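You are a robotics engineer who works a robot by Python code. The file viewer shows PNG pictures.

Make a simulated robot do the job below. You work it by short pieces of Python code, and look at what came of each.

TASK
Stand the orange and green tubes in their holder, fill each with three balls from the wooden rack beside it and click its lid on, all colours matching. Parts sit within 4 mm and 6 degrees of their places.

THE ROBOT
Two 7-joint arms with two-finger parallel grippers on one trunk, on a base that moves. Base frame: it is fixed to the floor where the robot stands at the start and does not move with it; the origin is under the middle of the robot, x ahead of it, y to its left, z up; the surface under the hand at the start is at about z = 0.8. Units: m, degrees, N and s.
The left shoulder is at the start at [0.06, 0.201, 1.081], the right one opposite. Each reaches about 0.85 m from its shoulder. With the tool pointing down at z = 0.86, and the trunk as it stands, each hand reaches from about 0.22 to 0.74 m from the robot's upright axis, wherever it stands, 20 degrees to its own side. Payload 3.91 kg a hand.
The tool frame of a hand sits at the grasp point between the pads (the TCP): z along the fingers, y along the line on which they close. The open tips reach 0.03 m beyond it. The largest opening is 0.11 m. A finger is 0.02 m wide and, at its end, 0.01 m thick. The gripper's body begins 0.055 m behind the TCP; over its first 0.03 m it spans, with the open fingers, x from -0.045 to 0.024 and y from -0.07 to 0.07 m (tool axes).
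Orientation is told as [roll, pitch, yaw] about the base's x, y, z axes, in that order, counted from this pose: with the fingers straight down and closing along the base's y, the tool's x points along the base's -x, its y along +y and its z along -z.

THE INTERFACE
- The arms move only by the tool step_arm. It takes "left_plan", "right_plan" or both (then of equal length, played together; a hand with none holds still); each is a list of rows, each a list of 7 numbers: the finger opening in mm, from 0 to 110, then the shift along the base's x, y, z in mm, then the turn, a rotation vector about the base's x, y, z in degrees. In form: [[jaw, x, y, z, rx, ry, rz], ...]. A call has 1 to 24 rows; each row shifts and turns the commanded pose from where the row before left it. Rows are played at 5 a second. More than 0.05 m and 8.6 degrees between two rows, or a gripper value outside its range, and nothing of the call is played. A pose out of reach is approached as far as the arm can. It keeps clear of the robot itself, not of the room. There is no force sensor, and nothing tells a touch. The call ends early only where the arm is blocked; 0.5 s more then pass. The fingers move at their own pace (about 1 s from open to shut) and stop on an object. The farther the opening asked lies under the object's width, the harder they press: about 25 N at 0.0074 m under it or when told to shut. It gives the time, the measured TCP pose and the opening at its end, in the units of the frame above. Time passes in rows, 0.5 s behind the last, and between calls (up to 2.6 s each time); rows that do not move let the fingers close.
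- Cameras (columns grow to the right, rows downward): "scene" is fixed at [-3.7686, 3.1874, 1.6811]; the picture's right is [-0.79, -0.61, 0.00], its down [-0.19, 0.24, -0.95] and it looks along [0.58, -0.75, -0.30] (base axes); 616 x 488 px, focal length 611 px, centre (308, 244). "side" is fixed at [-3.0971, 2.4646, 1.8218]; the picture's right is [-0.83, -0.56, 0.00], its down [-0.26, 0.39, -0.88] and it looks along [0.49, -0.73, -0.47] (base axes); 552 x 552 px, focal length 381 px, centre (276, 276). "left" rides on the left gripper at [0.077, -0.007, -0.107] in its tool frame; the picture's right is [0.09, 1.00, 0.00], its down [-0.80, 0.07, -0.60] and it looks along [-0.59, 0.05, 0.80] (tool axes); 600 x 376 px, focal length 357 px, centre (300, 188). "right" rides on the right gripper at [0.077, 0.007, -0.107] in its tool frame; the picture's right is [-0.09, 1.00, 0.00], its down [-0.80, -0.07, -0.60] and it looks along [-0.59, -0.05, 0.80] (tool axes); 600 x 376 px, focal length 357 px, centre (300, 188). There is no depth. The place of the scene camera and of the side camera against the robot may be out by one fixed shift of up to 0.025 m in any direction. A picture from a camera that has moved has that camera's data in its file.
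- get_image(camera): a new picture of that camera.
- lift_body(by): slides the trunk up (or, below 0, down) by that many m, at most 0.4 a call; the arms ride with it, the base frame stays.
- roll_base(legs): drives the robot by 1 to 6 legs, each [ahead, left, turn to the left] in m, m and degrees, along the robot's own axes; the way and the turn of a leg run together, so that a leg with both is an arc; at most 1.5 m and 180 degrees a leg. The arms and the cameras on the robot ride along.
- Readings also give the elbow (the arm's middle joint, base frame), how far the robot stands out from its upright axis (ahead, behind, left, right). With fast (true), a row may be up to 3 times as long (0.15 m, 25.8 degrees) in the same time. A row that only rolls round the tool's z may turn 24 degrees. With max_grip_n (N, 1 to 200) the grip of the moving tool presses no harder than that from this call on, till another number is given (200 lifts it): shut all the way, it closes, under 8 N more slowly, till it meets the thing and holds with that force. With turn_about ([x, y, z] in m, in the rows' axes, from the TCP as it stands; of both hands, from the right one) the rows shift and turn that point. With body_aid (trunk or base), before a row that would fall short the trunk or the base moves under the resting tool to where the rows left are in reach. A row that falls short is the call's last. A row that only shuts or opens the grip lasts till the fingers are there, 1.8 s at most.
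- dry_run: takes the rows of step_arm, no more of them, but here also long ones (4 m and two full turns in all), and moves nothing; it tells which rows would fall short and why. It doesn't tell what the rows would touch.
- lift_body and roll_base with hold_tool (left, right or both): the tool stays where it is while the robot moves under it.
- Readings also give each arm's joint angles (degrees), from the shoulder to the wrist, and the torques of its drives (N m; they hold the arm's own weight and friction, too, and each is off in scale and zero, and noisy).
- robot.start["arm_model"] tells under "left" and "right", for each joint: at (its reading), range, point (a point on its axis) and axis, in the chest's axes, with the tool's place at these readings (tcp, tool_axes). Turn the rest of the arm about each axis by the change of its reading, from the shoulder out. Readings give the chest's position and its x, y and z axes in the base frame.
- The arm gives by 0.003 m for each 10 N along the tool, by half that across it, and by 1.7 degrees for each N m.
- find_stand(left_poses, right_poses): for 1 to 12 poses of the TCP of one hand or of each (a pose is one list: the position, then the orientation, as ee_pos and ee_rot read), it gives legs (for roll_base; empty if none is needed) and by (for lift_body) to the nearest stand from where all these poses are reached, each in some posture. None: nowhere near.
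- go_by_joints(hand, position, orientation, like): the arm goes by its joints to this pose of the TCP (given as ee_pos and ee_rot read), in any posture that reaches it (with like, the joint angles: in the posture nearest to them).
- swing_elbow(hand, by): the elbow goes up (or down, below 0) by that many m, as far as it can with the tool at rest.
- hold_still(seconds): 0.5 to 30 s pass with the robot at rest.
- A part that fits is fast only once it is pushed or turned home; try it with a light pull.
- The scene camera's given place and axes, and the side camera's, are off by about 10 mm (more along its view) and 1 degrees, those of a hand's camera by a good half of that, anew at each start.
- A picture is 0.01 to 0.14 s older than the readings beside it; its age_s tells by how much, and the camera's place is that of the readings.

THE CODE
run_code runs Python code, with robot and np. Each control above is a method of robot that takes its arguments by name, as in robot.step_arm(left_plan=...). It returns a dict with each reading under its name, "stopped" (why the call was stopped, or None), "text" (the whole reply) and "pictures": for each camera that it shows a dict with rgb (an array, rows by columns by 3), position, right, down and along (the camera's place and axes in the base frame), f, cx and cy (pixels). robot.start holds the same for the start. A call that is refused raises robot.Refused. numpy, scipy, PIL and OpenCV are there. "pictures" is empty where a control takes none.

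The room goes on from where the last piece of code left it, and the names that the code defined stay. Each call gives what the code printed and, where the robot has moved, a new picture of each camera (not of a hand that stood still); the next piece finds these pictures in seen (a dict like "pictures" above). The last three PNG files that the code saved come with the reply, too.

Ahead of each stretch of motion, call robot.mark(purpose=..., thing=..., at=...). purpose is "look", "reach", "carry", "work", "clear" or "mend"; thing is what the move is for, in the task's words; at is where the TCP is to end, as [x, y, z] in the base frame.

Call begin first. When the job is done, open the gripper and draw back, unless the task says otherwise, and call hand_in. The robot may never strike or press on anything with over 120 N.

Request:
begin()

```text
The code runs in /workdir/runs/start0.
time_s: 0.0
left_ee_pos: [0.2898, 0.4216, 1.1406]
left_ee_rot: [-0.1, 0.1, 0.0]
left_grip_width: 0.1099
left_joint angles: [25.3, -9.7, -0.9, 101.3, -18.4, 79.8, -24.3]
left_joint torques: [-1.22, -5.78, 2.08, -6.26, 0.01, -0.01, 0.06]
left_elbow: [0.0096, 0.2935, 1.4005]
right_ee_pos: [0.4391, 0.0761, 1.1613]
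right_ee_rot: [0.0, 0.1, 0.0]
right_grip_width: 0.1102
right_joint angles: [-46.1, 40.5, -4.9, 65.1, -11.6, 88.1, 43.8]
right_joint torques: [-4.31, -12.3, 0.37, -7.46, 0.04, 0.23, 0.09]
right_elbow: [0.2118, -0.1411, 1.3762]
trunk travel left (down, up): [-0.525, 0.065]
robot x, y, heading: [0.0004, 0.0001, -0.0]
stands out: [0.492, 0.287, 0.49, 0.298]
chest position: [0.0011, 0.0011, 1.0795]
chest axes: [[1.0, 0.0, -0.0013], [0.0, 1.0, -0.0011], [0.0013, 0.0011, 1.0]]
at 0 s; pictures: scene, right, left, side
```

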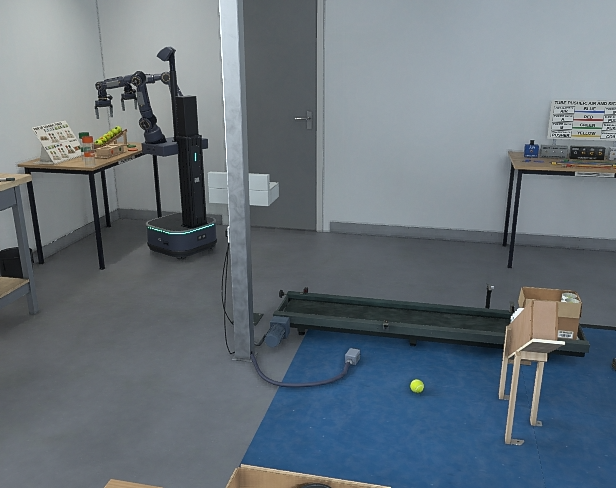

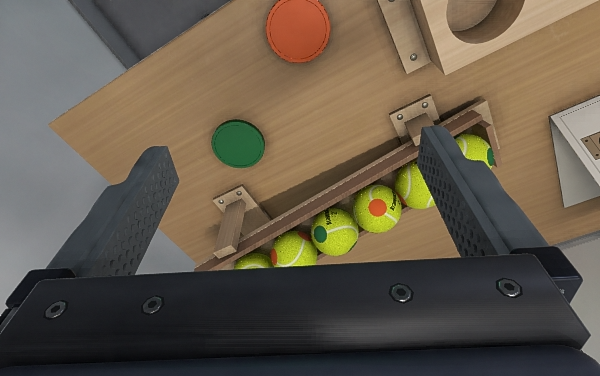

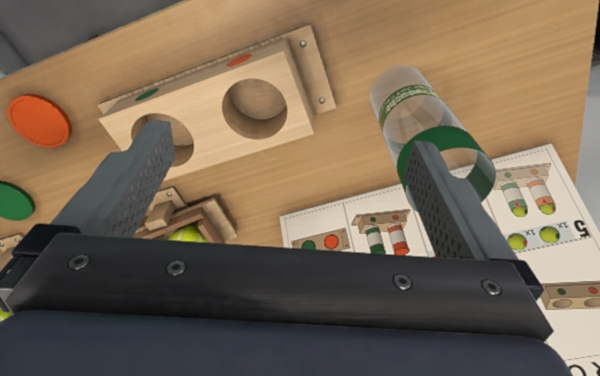

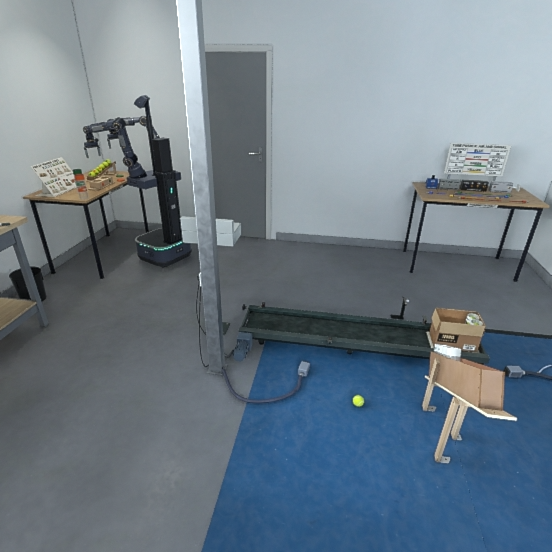

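```python
import numpy as np, cv2, json
from PIL import Image
S=robot.start
print(S.keys())
print(S['text'])
print(S['arm_model'])
for k,p in S['pictures'].items():
    print(k,{a:b for a,b in p.items() if a!='rgb'})
def save(p,name,box=None,s=1):
    im=Image.fromarray(p['rgb'] if isinstance(p,dict) else p)
    if box: im=im.crop(box)
    im=im.resize((int(im.width*s),int(im.height*s)),Image.LANCZOS)
    im.save(name)
P0=S['pictures']
save(P0['scene'],'a.png',(10,60,170,200),7)
save(P0['side'],'b.png',(15,100,155,220),8)
save(P0['left'],'c.png',None,2.5)
```

```text
dict_keys(['stopped', 'text', 'time_s', 'left_ee_pos', 'left_ee_rot', 'left_grip_width', 'left_joint angles', 'left_joint torques', 'left_elbow', 'right_ee_pos', 'right_ee_rot', 'right_grip_width', 'right_joint angles', 'right_joint torques', 'right_elbow', 'trunk travel left (down, up)', 'robot x, y, heading', 'stands out', 'chest position', 'chest axes', 'pictures', 'arm_model'])
time_s: 0.0
left_ee_pos: [0.2898, 0.4216, 1.1406]
left_ee_rot: [-0.1, 0.1, 0.0]
left_grip_width: 0.1099
left_joint angles: [25.3, -9.7, -0.9, 101.3, -18.4, 79.8, -24.3]
left_joint torques: [-1.22, -5.78, 2.08, -6.26, 0.01, -0.01, 0.06]
left_elbow: [0.0096, 0.2935, 1.4005]
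right_ee_pos: [0.4391, 0.0761, 1.1613]
right_ee_rot: [0.0, 0.1, 0.0]
right_grip_width: 0.1102
right_joint angles: [-46.1, 40.5, -4.9, 65.1, -11.6, 88.1, 43.8]
right_joint torques: [-4.31, -12.3, 0.37, -7.46, 0.04, 0.23, 0.09]
right_elbow: [0.2118, -0.1411, 1.3762]
trunk travel left (down, up): [-0.525, 0.065]
robot x, y, heading: [0.0004, 0.0001, -0.0]
stands out: [0.492, 0.287, 0.49, 0.298]
chest position: [0.0011, 0.0011, 1.0795]
chest axes: [[1.0, 0.0, -0.0013], [0.0, 1.0, -0.0011], [0.0013, 0.0011, 1.0]]
{'left': {'at': [25.26, -9.68, -0.92, 101.27, -18.38, 79.77, -24.26], 'range': [[-129.0, 129.0], [-84.0, 118.0], [-147.0, 147.0], [2.0, 152.0], [-164.0, 164.0], [-115.0, 115.0], [-172.0, 172.0]], 'point': [[0.0588, 0.1452, -0.1507], [0.0586, 0.2002, 0.0005], [0.0431, 0.2276, 0.0969], [0.0068, 0.2913, 0.3219], [0.0964, 0.3317, 0.3043], [0.2868, 0.4176, 0.267], [0.2869, 0.4177, 0.197]], 'axis': [[-0.0012, 0.3419, 0.9398], [-0.4264, 0.8499, -0.3097], [0.1533, -0.2696, -0.9507], [-0.4406, 0.8425, -0.3099], [-0.8974, -0.4047, 0.1757], [-0.411, 0.9116, 0.0005], [-0.0015, -0.0012, 1.0]], 'slides': [False, False, False, False, False, False, False], 'tcp': [0.2872, 0.4179, 0.062], 'tool_axes': [[-1.0, -0.0001, -0.0015], [-0.0001, 1.0, 0.0012], [0.0015, 0.0012, -1.0]]}, 'right': {'at': [-46.08, 40.53, -4.92, 65.13, -11.59, 88.1, 43.76], 'range': [[-129.0, 129.0], [-84.0, 118.0], [-147.0, 147.0], [2.0, 152.0], [-164.0, 164.0], [-115.0, 115.0], [-172.0, 172.0]], 'point': [[0.0588, -0.1472, -0.151], [0.0586, -0.2026, 0.0001], [0.1042, -0.1845, 0.0888], [0.2106, -0.1424, 0.2959], [0.2828, -0.0734, 0.2928], [0.436, 0.0731, 0.2862], [0.4361, 0.0732, 0.2162]], 'axis': [[0.0012, 0.3439, -0.939], [-0.7206, 0.6514, 0.2377], [0.4497, 0.178, 0.8753], [-0.6726, 0.7123, 0.2006], [0.7224, 0.6908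, -0.0311], [-0.6912, 0.7227, -0.0001], [0.0016, 0.0014, -1.0]], 'slides': [False, False, False, False, False, False, False], 'tcp': [0.4363, 0.0734, 0.0812], 'tool_axes': [[-1.0, 0.0007, -0.0016], [0.0007, 1.0, 0.0013], [0.0016, 0.0014, -1.0]]}}
scene {'position': array([-3.7686,  3.1874,  1.6811]), 'right': array([-0.7906, -0.6123,  0.    ]), 'down': array([-0.1854,  0.2394, -0.953 ]), 'along': array([ 0.5835, -0.7535, -0.3028]), 'f': 610.7, 'cx': 308.0, 'cy': 244.0, 'age_s': 0.124}
right {'position': array([0.3613, 0.0828, 1.2679]), 'right': array([ 9.03e-02,  9.96e-01, -4.00e-04]), 'down': array([ 0.8014, -0.0724,  0.5937]), 'along': array([ 0.5912, -0.0539, -0.8047]), 'f': 356.7, 'cx': 300.0, 'cy': 188.0, 'age_s': 0.106}
left {'position': array([0.2142, 0.4134, 1.2473]), 'right': array([-8.800e-02,  9.961e-01, -9.000e-04]), 'down': array([0.8014, 0.0713, 0.5939]), 'along': array([ 0.5918,  0.0515, -0.8044]), 'f': 356.7, 'cx': 300.0, 'cy': 188.0, 'age_s': 0.119}
side {'position': array([-3.0971,  2.4646,  1.8218]), 'right': array([-0.8304, -0.5572,  0.    ]), 'down': array([-0.2633,  0.3923, -0.8813]), 'along': array([ 0.4911, -0.7318, -0.4725]), 'f': 381.3, 'cx': 276.0, 'cy': 276.0, 'age_s': 0.11}
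at 0 s; pictures: a.png, b.png, c.png
```

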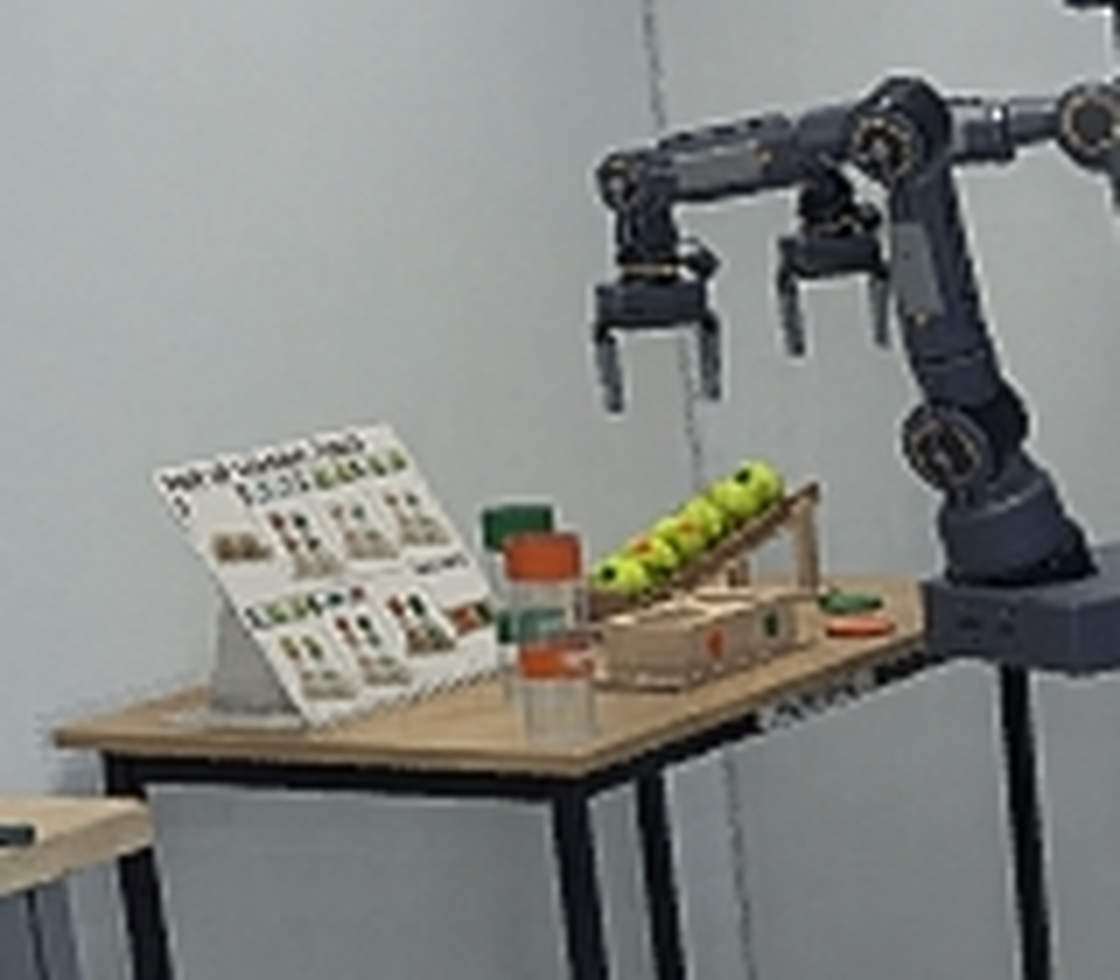

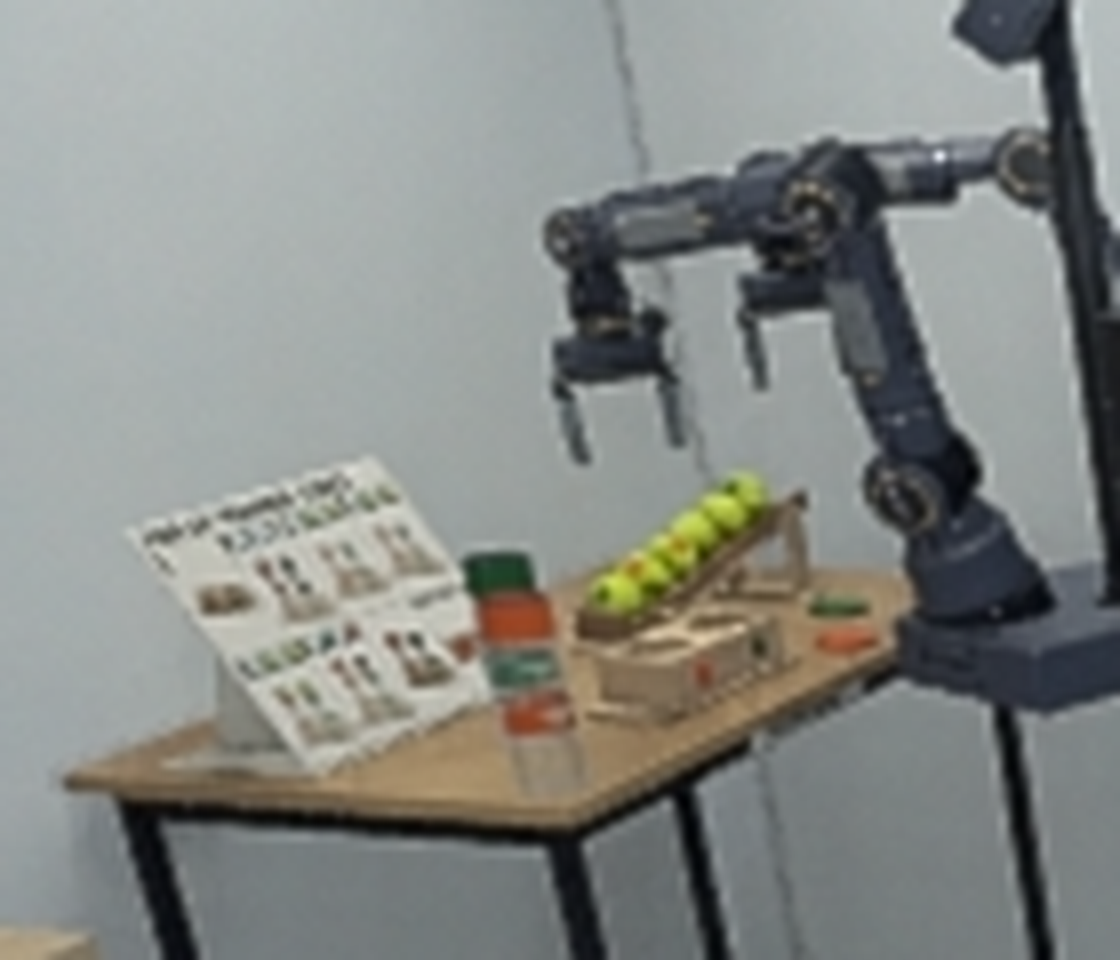

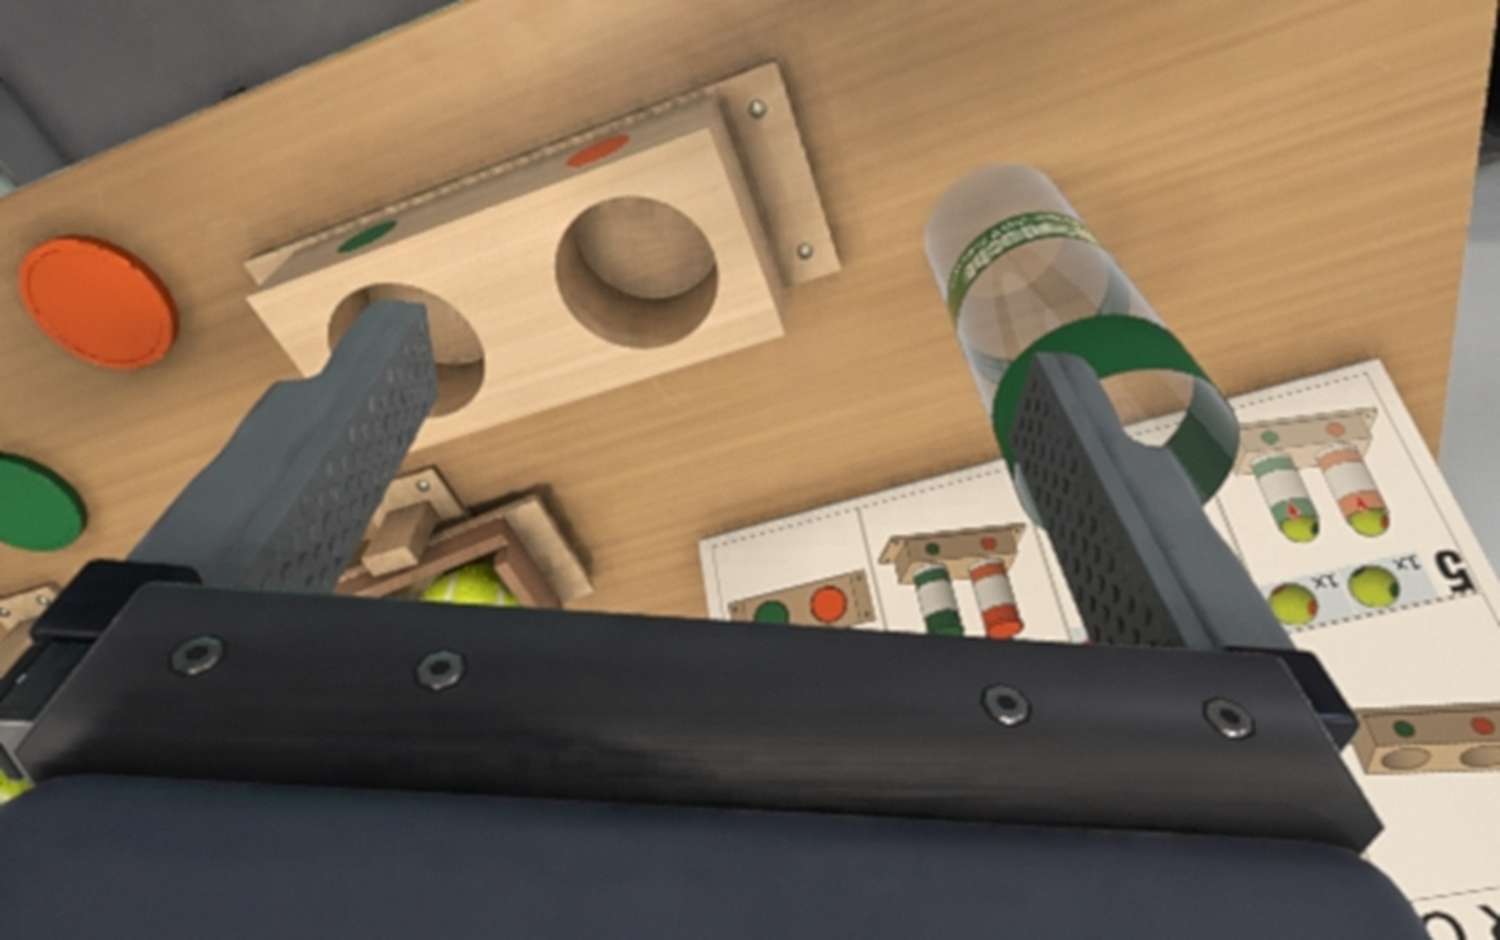

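```python
from scipy.spatial.transform import Rotation as Rot
from scipy.optimize import least_squares
np.set_printoptions(precision=4,suppress=True,linewidth=150)
def ray(p,u,v):
    d=p['along']+p['right']*(u-p['cx'])/p['f']+p['down']*(v-p['cy'])/p['f']
    return np.array(p['position']),d/np.linalg.norm(d)
def onz(p,u,v,z):
    o,d=ray(p,u,v); return o+d*(z-o[2])/d[2]
def proj(p,X):
    X=np.asarray(X,float)-p['position']
    z=X@p['along']
    return np.stack([p['cx']+p['f']*(X@p['right'])/z,p['cy']+p['f']*(X@p['down'])/z],-1)
def tri(obs):
    A=np.zeros((3,3));b=np.zeros(3)
    for p,u,v in obs:
        o,d=ray(p,u,v);M=np.eye(3)-np.outer(d,d);A+=M;b+=M@o
    X=np.linalg.solve(A,b)
    return X,[proj(p,X)-[u,v] for p,u,v in obs]
L,R=P0['left'],P0['right']
print('orange lid',tri([(L,39.5,121),(R,298,30)]))
print('green lid',onz(R,238,143,0.81))
print('hole O',onz(L,254.5,108.5,0.86),onz(L,254,100,0.8))
print('hole G',tri([(L,162.5,139.5),(R,485,4)]))
print('tube G',onz(L,398,92,0.8))
save(R,'a.png',None,2.5)
save(L,'b.png',(260,130,600,376),4)
```

```text
orange lid (array([0.4661, 0.0704, 0.7918]), [array([0.1229, 0.2952]), array([-0.1233, -0.2679])])
green lid [ 0.6083 -0.0306  0.81  ]
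hole O [0.3897 0.3756 0.86  ] [0.4049 0.3689 0.8   ]
hole G (array([0.4417, 0.2647, 0.8614]), [array([0.6309, 1.5992]), array([-0.6557, -1.8692])])
tube G [0.3774 0.5553 0.8   ]
at 0 s; pictures: a.png, b.png
```

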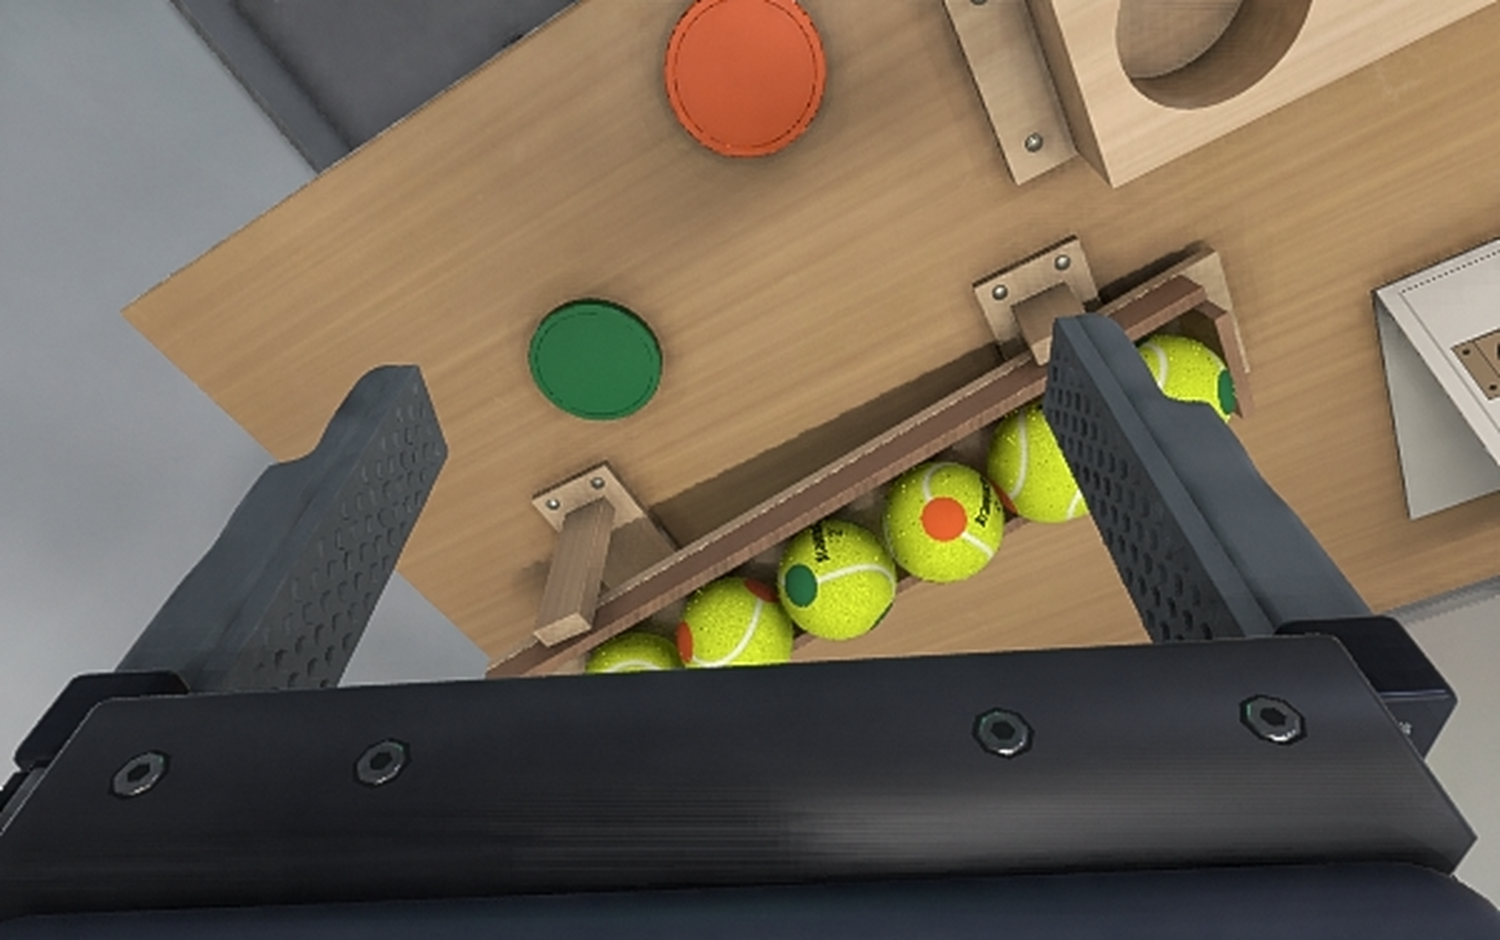

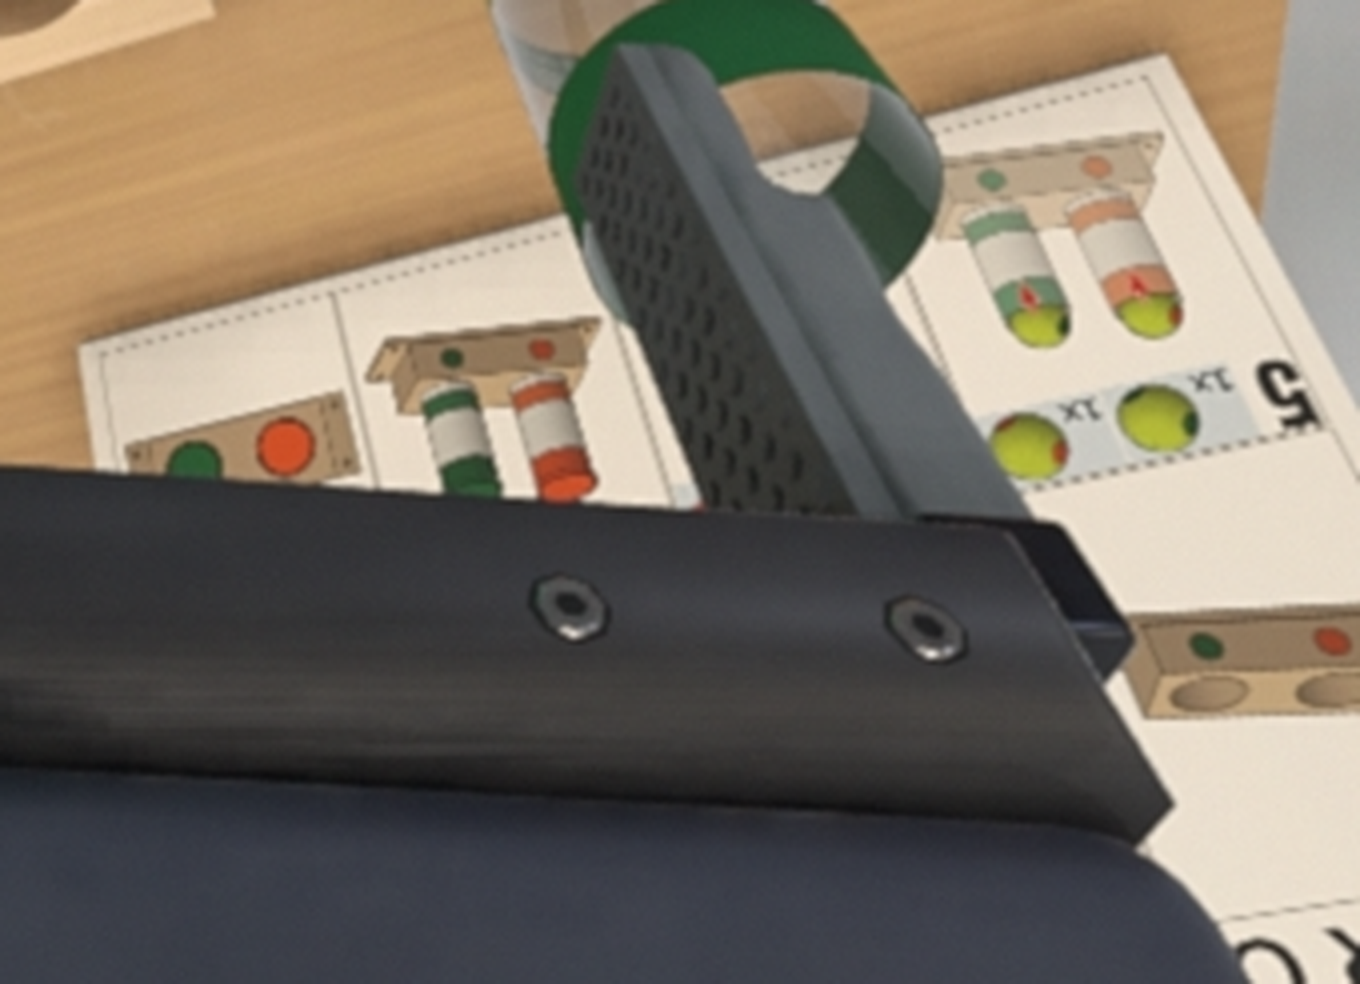

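```python
def q(x,y,s=2.5,ox=0,oy=0): return (x/s+ox,y/s+oy)
for n,a,b in [('screw',(423,485),(1062,262)),('rackend',(540,492),(1211,250)),('card',(699,541),(1373,291)),('footcorner',(433,467),(1075,238))]:
    print(n,tri([(L,*q(*a)),(R,*q(*b))]))
for z in (0.78,0.79):
    print('z',z)
    for n,a in [('edge1',(0,198)),('edge2',(460,0)),('side1',(1497,0)),('side2',(1440,450)),('pl1',(777,62)),('pl2',(840,268)),('pl3',(243,265)),('tubeG',(992,228)),('card2',(1378,360))]:
        print(n,onz(L,*q(*a),z))
    for n,a in [('corner',(122,313)),('edge',(578,0)),('side',(490,660)),('far',(1380,615)),('far2',(1500,578)),('lidG',(595,358)),('pl4',(1017,184))]:
        print(n,onz(R,*q(*a),z))
for n,a in [('c1',(247,297)),('c2',(710,128)),('c3',(783,335))]:
    print(n,onz(L,*q(*a),0.855))
print('c4',onz(R,*q(1113,188),0.855))
for n,a,r in [('b5',(735,633),57),('b4',(837,580),59),('b3',(944,522),60),('b2',(1047,463),60),('b1',(1175,395),60)]:
    o,d=ray(R,*q(*a)); 
    dist=0.0335/ (r/2.5/356.7) / (d@R['along'])**1.5
    print(n,o+d*dist)
Sc,Sd=P0['scene'],P0['side']
print('tubeO base',onz(Sc,*q(560,735,7,10,60),0.785),onz(Sd,*q(550,785,8,15,100),0.785))
print('lidO',onz(Sc,*q(860,627,7,10,60),0.79),onz(Sd,*q(847,640,8,15,100),0.79))
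print('tableCorner',onz(Sc,*q(575,768,7,10,60),0.785),onz(Sd,*q(570,825,8,15,100),0.785))
```

```text
screw (array([0.5766, 0.237 , 0.7983]), [array([0.326 , 1.0564]), array([-0.4674, -1.0855])])
rackend (array([0.5713, 0.3129, 0.8064]), [array([0.62  , 2.1532]), array([-1.0163, -2.3026])])
card (array([0.6094, 0.4144, 0.7982]), [array([0.4031, 1.5889]), array([-0.8112, -1.6559])])
footcorner (array([0.5646, 0.2437, 0.7946]), [array([0.3539, 1.1166]), array([-0.4943, -1.1585])])
z 0.78
edge1 [0.4141 0.03   0.78  ]
edge2 [0.297  0.2837 0.78  ]
side1 [0.2542 0.7679 0.78  ]
side2 [0.503 0.882 0.78 ]
pl1 [0.3108 0.4347 0.78  ]
pl2 [0.4139 0.481  0.78  ]
pl3 [0.4416 0.1494 0.78  ]
tubeG [0.3838 0.5597 0.78  ]
card2 [0.4435 0.8094 0.78  ]
corner [ 0.5688 -0.3158  0.78  ]
edge [ 0.4274 -0.0079  0.78  ]
side [ 0.8906 -0.176   0.78  ]
far [0.9021 0.5222 0.78  ]
far2 [0.8699 0.5986 0.78  ]
lidG [ 0.6248 -0.0381  0.78  ]
pl4 [0.5384 0.214  0.78  ]
z 0.79
edge1 [0.4099 0.0382 0.79  ]
edge2 [0.2953 0.2865 0.79  ]
side1 [0.2533 0.7603 0.79  ]
side2 [0.4968 0.8719 0.79  ]
pl1 [0.3087 0.4342 0.79  ]
pl2 [0.4097 0.4796 0.79  ]
pl3 [0.4367 0.1551 0.79  ]
tubeG [0.3801 0.5566 0.79  ]
card2 [0.4386 0.8009 0.79  ]
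corner [ 0.5645 -0.3076  0.79  ]
edge [ 0.426  -0.0061  0.79  ]
side [ 0.8797 -0.1707  0.79  ]
far [0.891  0.5132 0.79  ]
far2 [0.8595 0.588  0.79  ]
lidG [ 0.6194 -0.0357  0.79  ]
pl4 [0.5348 0.2113 0.79  ]
c1 [0.4216 0.1897 0.855 ]
c2 [0.3238 0.4056 0.855 ]
c3 [0.4191 0.4474 0.855 ]
c4 [0.5171 0.2386 0.855 ]
b5 [0.7504 0.0385 0.9   ]
b4 [0.7173 0.1003 0.8952]
b3 [0.6928 0.1627 0.8796]
b2 [0.6757 0.2251 0.8541]
b1 [0.6588 0.3068 0.8193]
tubeO base [0.6725 0.3626 0.785 ] [0.3183 0.5825 0.785 ]
lidO [ 1.0405 -0.3377  0.79  ] [ 0.5886 -0.0216  0.79  ]
tableCorner [0.4775 0.4724 0.785 ] [0.1581 0.6591 0.785 ]
at 0 s; pictures: none, as the robot has not moved
```

```python
TH=24.4
def T2B(u,v,z):
    c,s=np.cos(np.radians(TH)),np.sin(np.radians(TH)); return np.array([c*u-s*v,s*u+c*v,z])
def B2T(X):
    c,s=np.cos(np.radians(TH)),np.sin(np.radians(TH)); return np.array([c*X[0]+s*X[1],-s*X[0]+c*X[1],X[2]])
for n,a in [('e1',(540,492)),('e2',(592,590))]: print(n,B2T(onz(L,*q(*a),0.80)))
for n,a in [('f1',(532,497)),('f2',(606,462)),('f3',(975,287)),('f4',(1075,238))]: print(n,B2T(onz(R,*q(*a),0.794)))
for n,a in [('b6',(632,685)),('b5',(735,633)),('b4',(837,580)),('b3',(944,522)),('b2',(1047,463)),('b1',(1175,395))]:
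    o,d=ray(R,*q(*a)); oT,dT=B2T(o),B2T(d)
    print(n,[ (oT+dT*(uu-oT[0])/dT[0]) for uu in (0.67,0.68,0.69)])
r=robot.find_stand(right_poses=[[*T2B(0.68,-0.32,0.96),0,0,TH+90],[*T2B(0.68,0,0.86),0,0,TH+90],[*T2B(0.511,0.181,1.08),0,0,TH+90]],left_poses=[[*T2B(0.512,0.059,1.06),0,0,TH],[*T2B(0.576,0.35,0.97),0,0,TH]])
print(r['text'])
```

```text
e1 [0.6496 0.0465 0.8   ]
e2 [0.7386 0.0406 0.8   ]
f1 [ 0.6142 -0.3859  0.794 ]
f2 [ 0.6149 -0.3256  0.794 ]
f3 [ 0.6174 -0.07    0.794 ]
f4 [ 0.6171 -0.0111  0.794 ]
b6 [array([ 0.67  , -0.3235,  0.9404]), array([ 0.68  , -0.3316,  0.9297]), array([ 0.69  , -0.3397,  0.919 ])]
b5 [array([ 0.67  , -0.2575,  0.932 ]), array([ 0.68  , -0.2634,  0.921 ]), array([ 0.69  , -0.2694,  0.9101])]
b4 [array([ 0.67  , -0.1952,  0.923 ]), array([ 0.68  , -0.1992,  0.9118]), array([ 0.69  , -0.2031,  0.9005])]
b3 [array([ 0.67  , -0.1326,  0.9123]), array([ 0.68  , -0.1345,  0.9007]), array([ 0.69  , -0.1364,  0.8891])]
b2 [array([ 0.67  , -0.0741,  0.9   ]), array([ 0.68  , -0.0741,  0.8881]), array([ 0.69  , -0.0741,  0.8761])]
b1 [array([ 0.67  , -0.0054,  0.8893]), array([ 0.68  , -0.0031,  0.8769]), array([ 0.69  , -0.0009,  0.8646])]
legs: [[0.15, 0.15, 0.0], [0.0, 0.0, 15.0]]
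by: 0.0
at 0 s; pictures: scene, side
```

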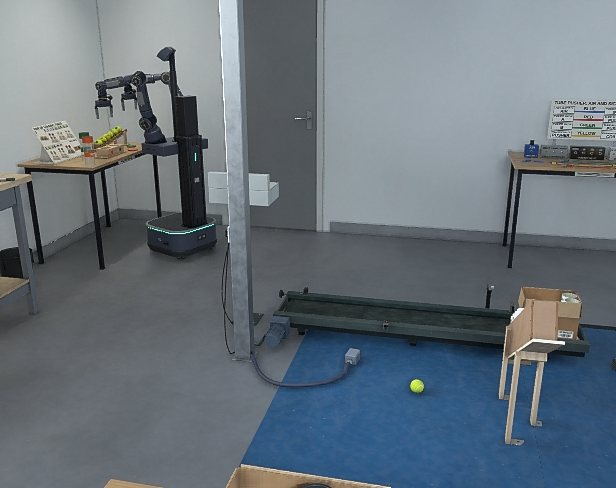

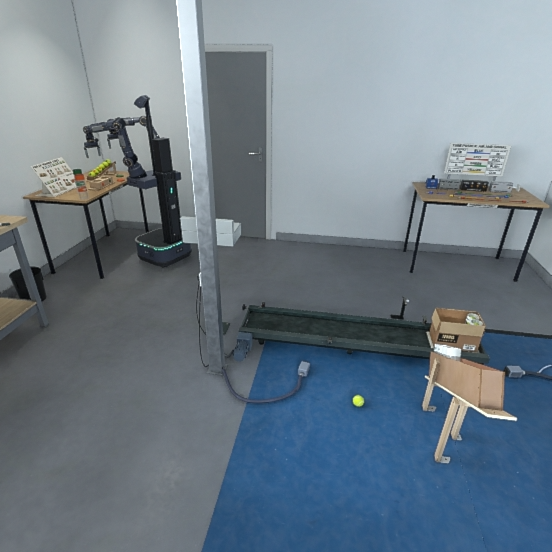

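```python
def reach_test(u0,v0):
    def rel(u,v,z): return [u-u0,v-v0,z]
    out=[]
    for hand,pts in (('right',[(0.694,-0.343,0.93,90),(0.694,-0.343,1.03,90),(0.694,0,0.88,90),(0.694,0,1.05,90),(0.511,0.181,1.08,90),(0.511,0.181,1.02,0),(0.453,-0.129,0.82,0)]),('left',[(0.576,0.35,0.97,0),(0.576,0.35,1.07,0),(0.512,0.059,1.07,0),(0.512,0.059,0.96,0)])):
        p0=np.array(S[hand+'_ee_pos'])
        for u,v,z,yw in pts:
            d=(np.array(rel(u,v,z))-p0)*1000
            r=robot.dry_run(**{hand+'_plan':[[110,*d,0,0,yw]]})
            out.append((hand,u,v,z,yw,r['text'][:260].replace('\n',' | ')))
    return out
for o in reach_test(0.11,0.0): print(o)
```

```text
('right', 0.694, -0.343, 0.93, 90, 'every row is in reach')
('right', 0.694, -0.343, 1.03, 90, 'every row is in reach')
('right', 0.694, 0, 0.88, 90, 'every row is in reach')
('right', 0.694, 0, 1.05, 90, 'every row is in reach')
('right', 0.511, 0.181, 1.08, 90, 'every row is in reach')
('right', 0.511, 0.181, 1.02, 0, 'every row is in reach')
('right', 0.453, -0.129, 0.82, 0, 'every row is in reach')
('left', 0.576, 0.35, 0.97, 0, 'every row is in reach')
('left', 0.576, 0.35, 1.07, 0, 'every row is in reach')
('left', 0.512, 0.059, 1.07, 0, 'left hand would fall short: row 1 (row 1: the arm would meet the other arm; short by 0.088 m and 0.0 degrees; no clear posture reaches the last pose from here; it does with the base 0.071 m ahead and 0.071 to the left; it does with the tool turned by [21.0, -2')
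('left', 0.512, 0.059, 0.96, 0, 'left hand would fall short: row 1 (row 1: the arm would meet the other arm; short by 0.094 m and 0.0 degrees; another posture of the arm reaches the last pose; with body_aid the robot looks for a place from which the rows are in reach)')
at 0 s; pictures: scene, side
```

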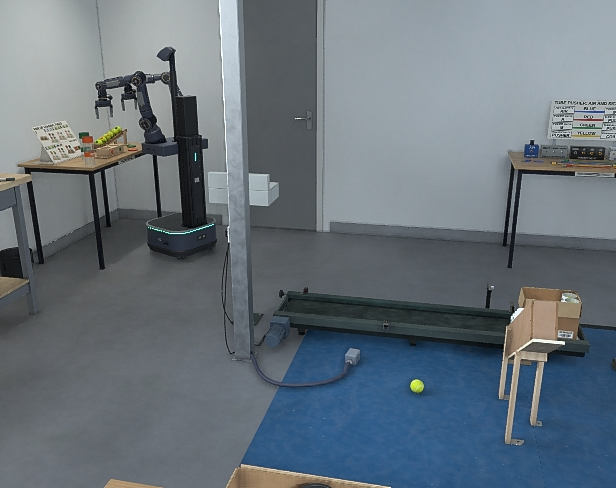

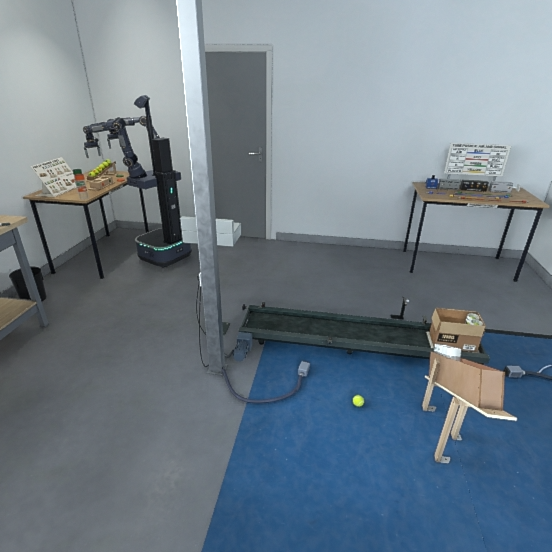

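```python
PICS=[('left',P0['left'],S),('right',P0['right'],S)]
robot.mark(purpose='reach',thing='green tube',at=[float(x) for x in T2B(0.40,0.42,1.14)])
r=robot.roll_base(legs=[[0.108,0.0235,24.4]])
print(r['text'])
last=r
```

```text
time_s: 2.0
left_ee_pos: [0.189, 0.5479, 1.1421]
left_ee_rot: [-0.1, 0.1, 24.6]
left_grip_width: 0.1099
left_joint angles: [25.3, -9.6, -1.0, 101.2, -18.3, 79.8, -24.3]
left_joint torques: [-1.02, -6.05, 1.98, -6.5, 0.03, 0.02, 0.05]
left_elbow: [-0.0162, 0.3174, 1.4009]
right_ee_pos: [0.4675, 0.298, 1.1614]
right_ee_rot: [-0.1, 0.0, 24.4]
right_grip_width: 0.1102
right_joint angles: [-46.1, 40.6, -4.9, 65.0, -11.6, 88.3, 43.8]
right_joint torques: [-4.15, -11.94, 0.16, -7.27, 0.07, 0.24, 0.04]
right_elbow: [0.3516, 0.0058, 1.375]
trunk travel left (down, up): [-0.525, 0.065]
robot x, y, heading: [0.1004, 0.0475, 24.4]
stands out: [0.493, 0.287, 0.491, 0.298]
chest position: [0.1002, 0.047, 1.0803]
chest axes: [[0.9094, 0.416, -0.0015], [-0.416, 0.9094, -0.0012], [0.0008, 0.0017, 1.0]]
at 2 s; pictures: scene, right, left, side
```

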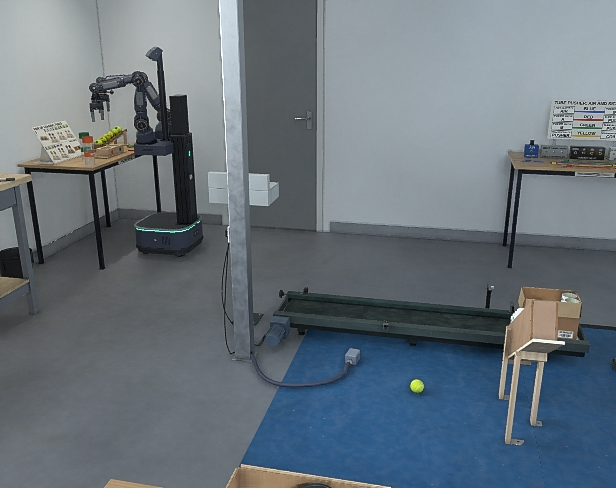

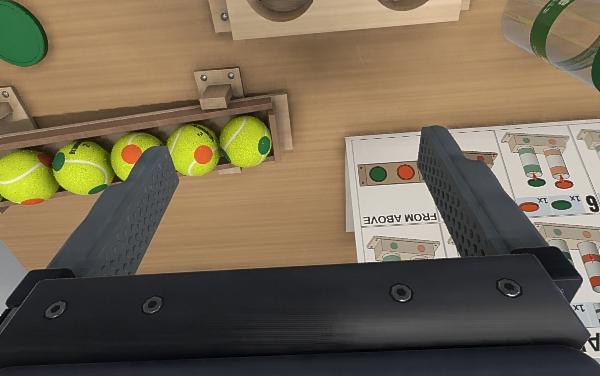

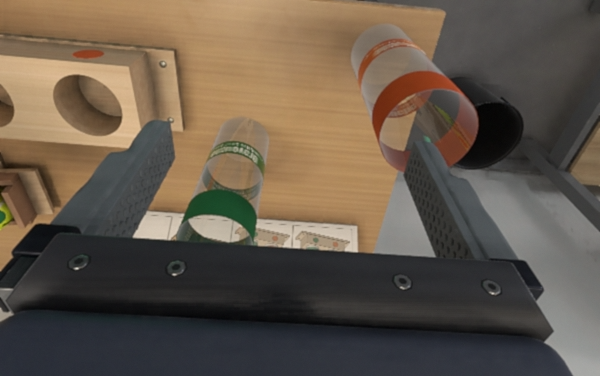

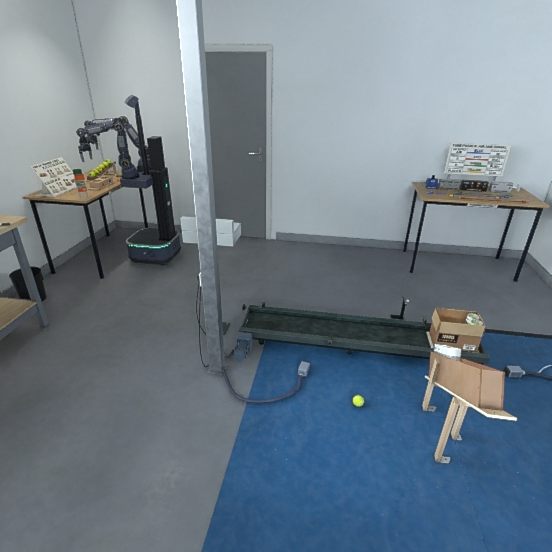

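```python
L1,R1=seen['left'],seen['right']
for k in('left','right'): print({a:b for a,b in seen[k].items() if a!='rgb'})
PICS+= [('left',L1,last),('right',R1,last)]
save(L1,'a.png',(0,0,300,260),5)
save(L1,'b.png',(300,0,600,260),5)
save(R1,'c.png',(0,0,330,230),5)
```

```text
{'position': array([0.1216, 0.5097, 1.2483]), 'right': array([-0.495 ,  0.869 , -0.0006]), 'down': array([0.6994, 0.3987, 0.5933]), 'along': array([ 0.5157,  0.2932, -0.805 ]), 'f': 356.7, 'cx': 300.0, 'cy': 188.0, 'age_s': 0.122}
{'position': array([0.3947, 0.2734, 1.2662]), 'right': array([-0.3343,  0.9425, -0.0024]), 'down': array([0.7584, 0.2706, 0.593 ]), 'along': array([ 0.5596,  0.1963, -0.8052]), 'f': 356.7, 'cx': 300.0, 'cy': 188.0, 'age_s': 0.109}
at 2 s; pictures: a.png, b.png, c.png
```

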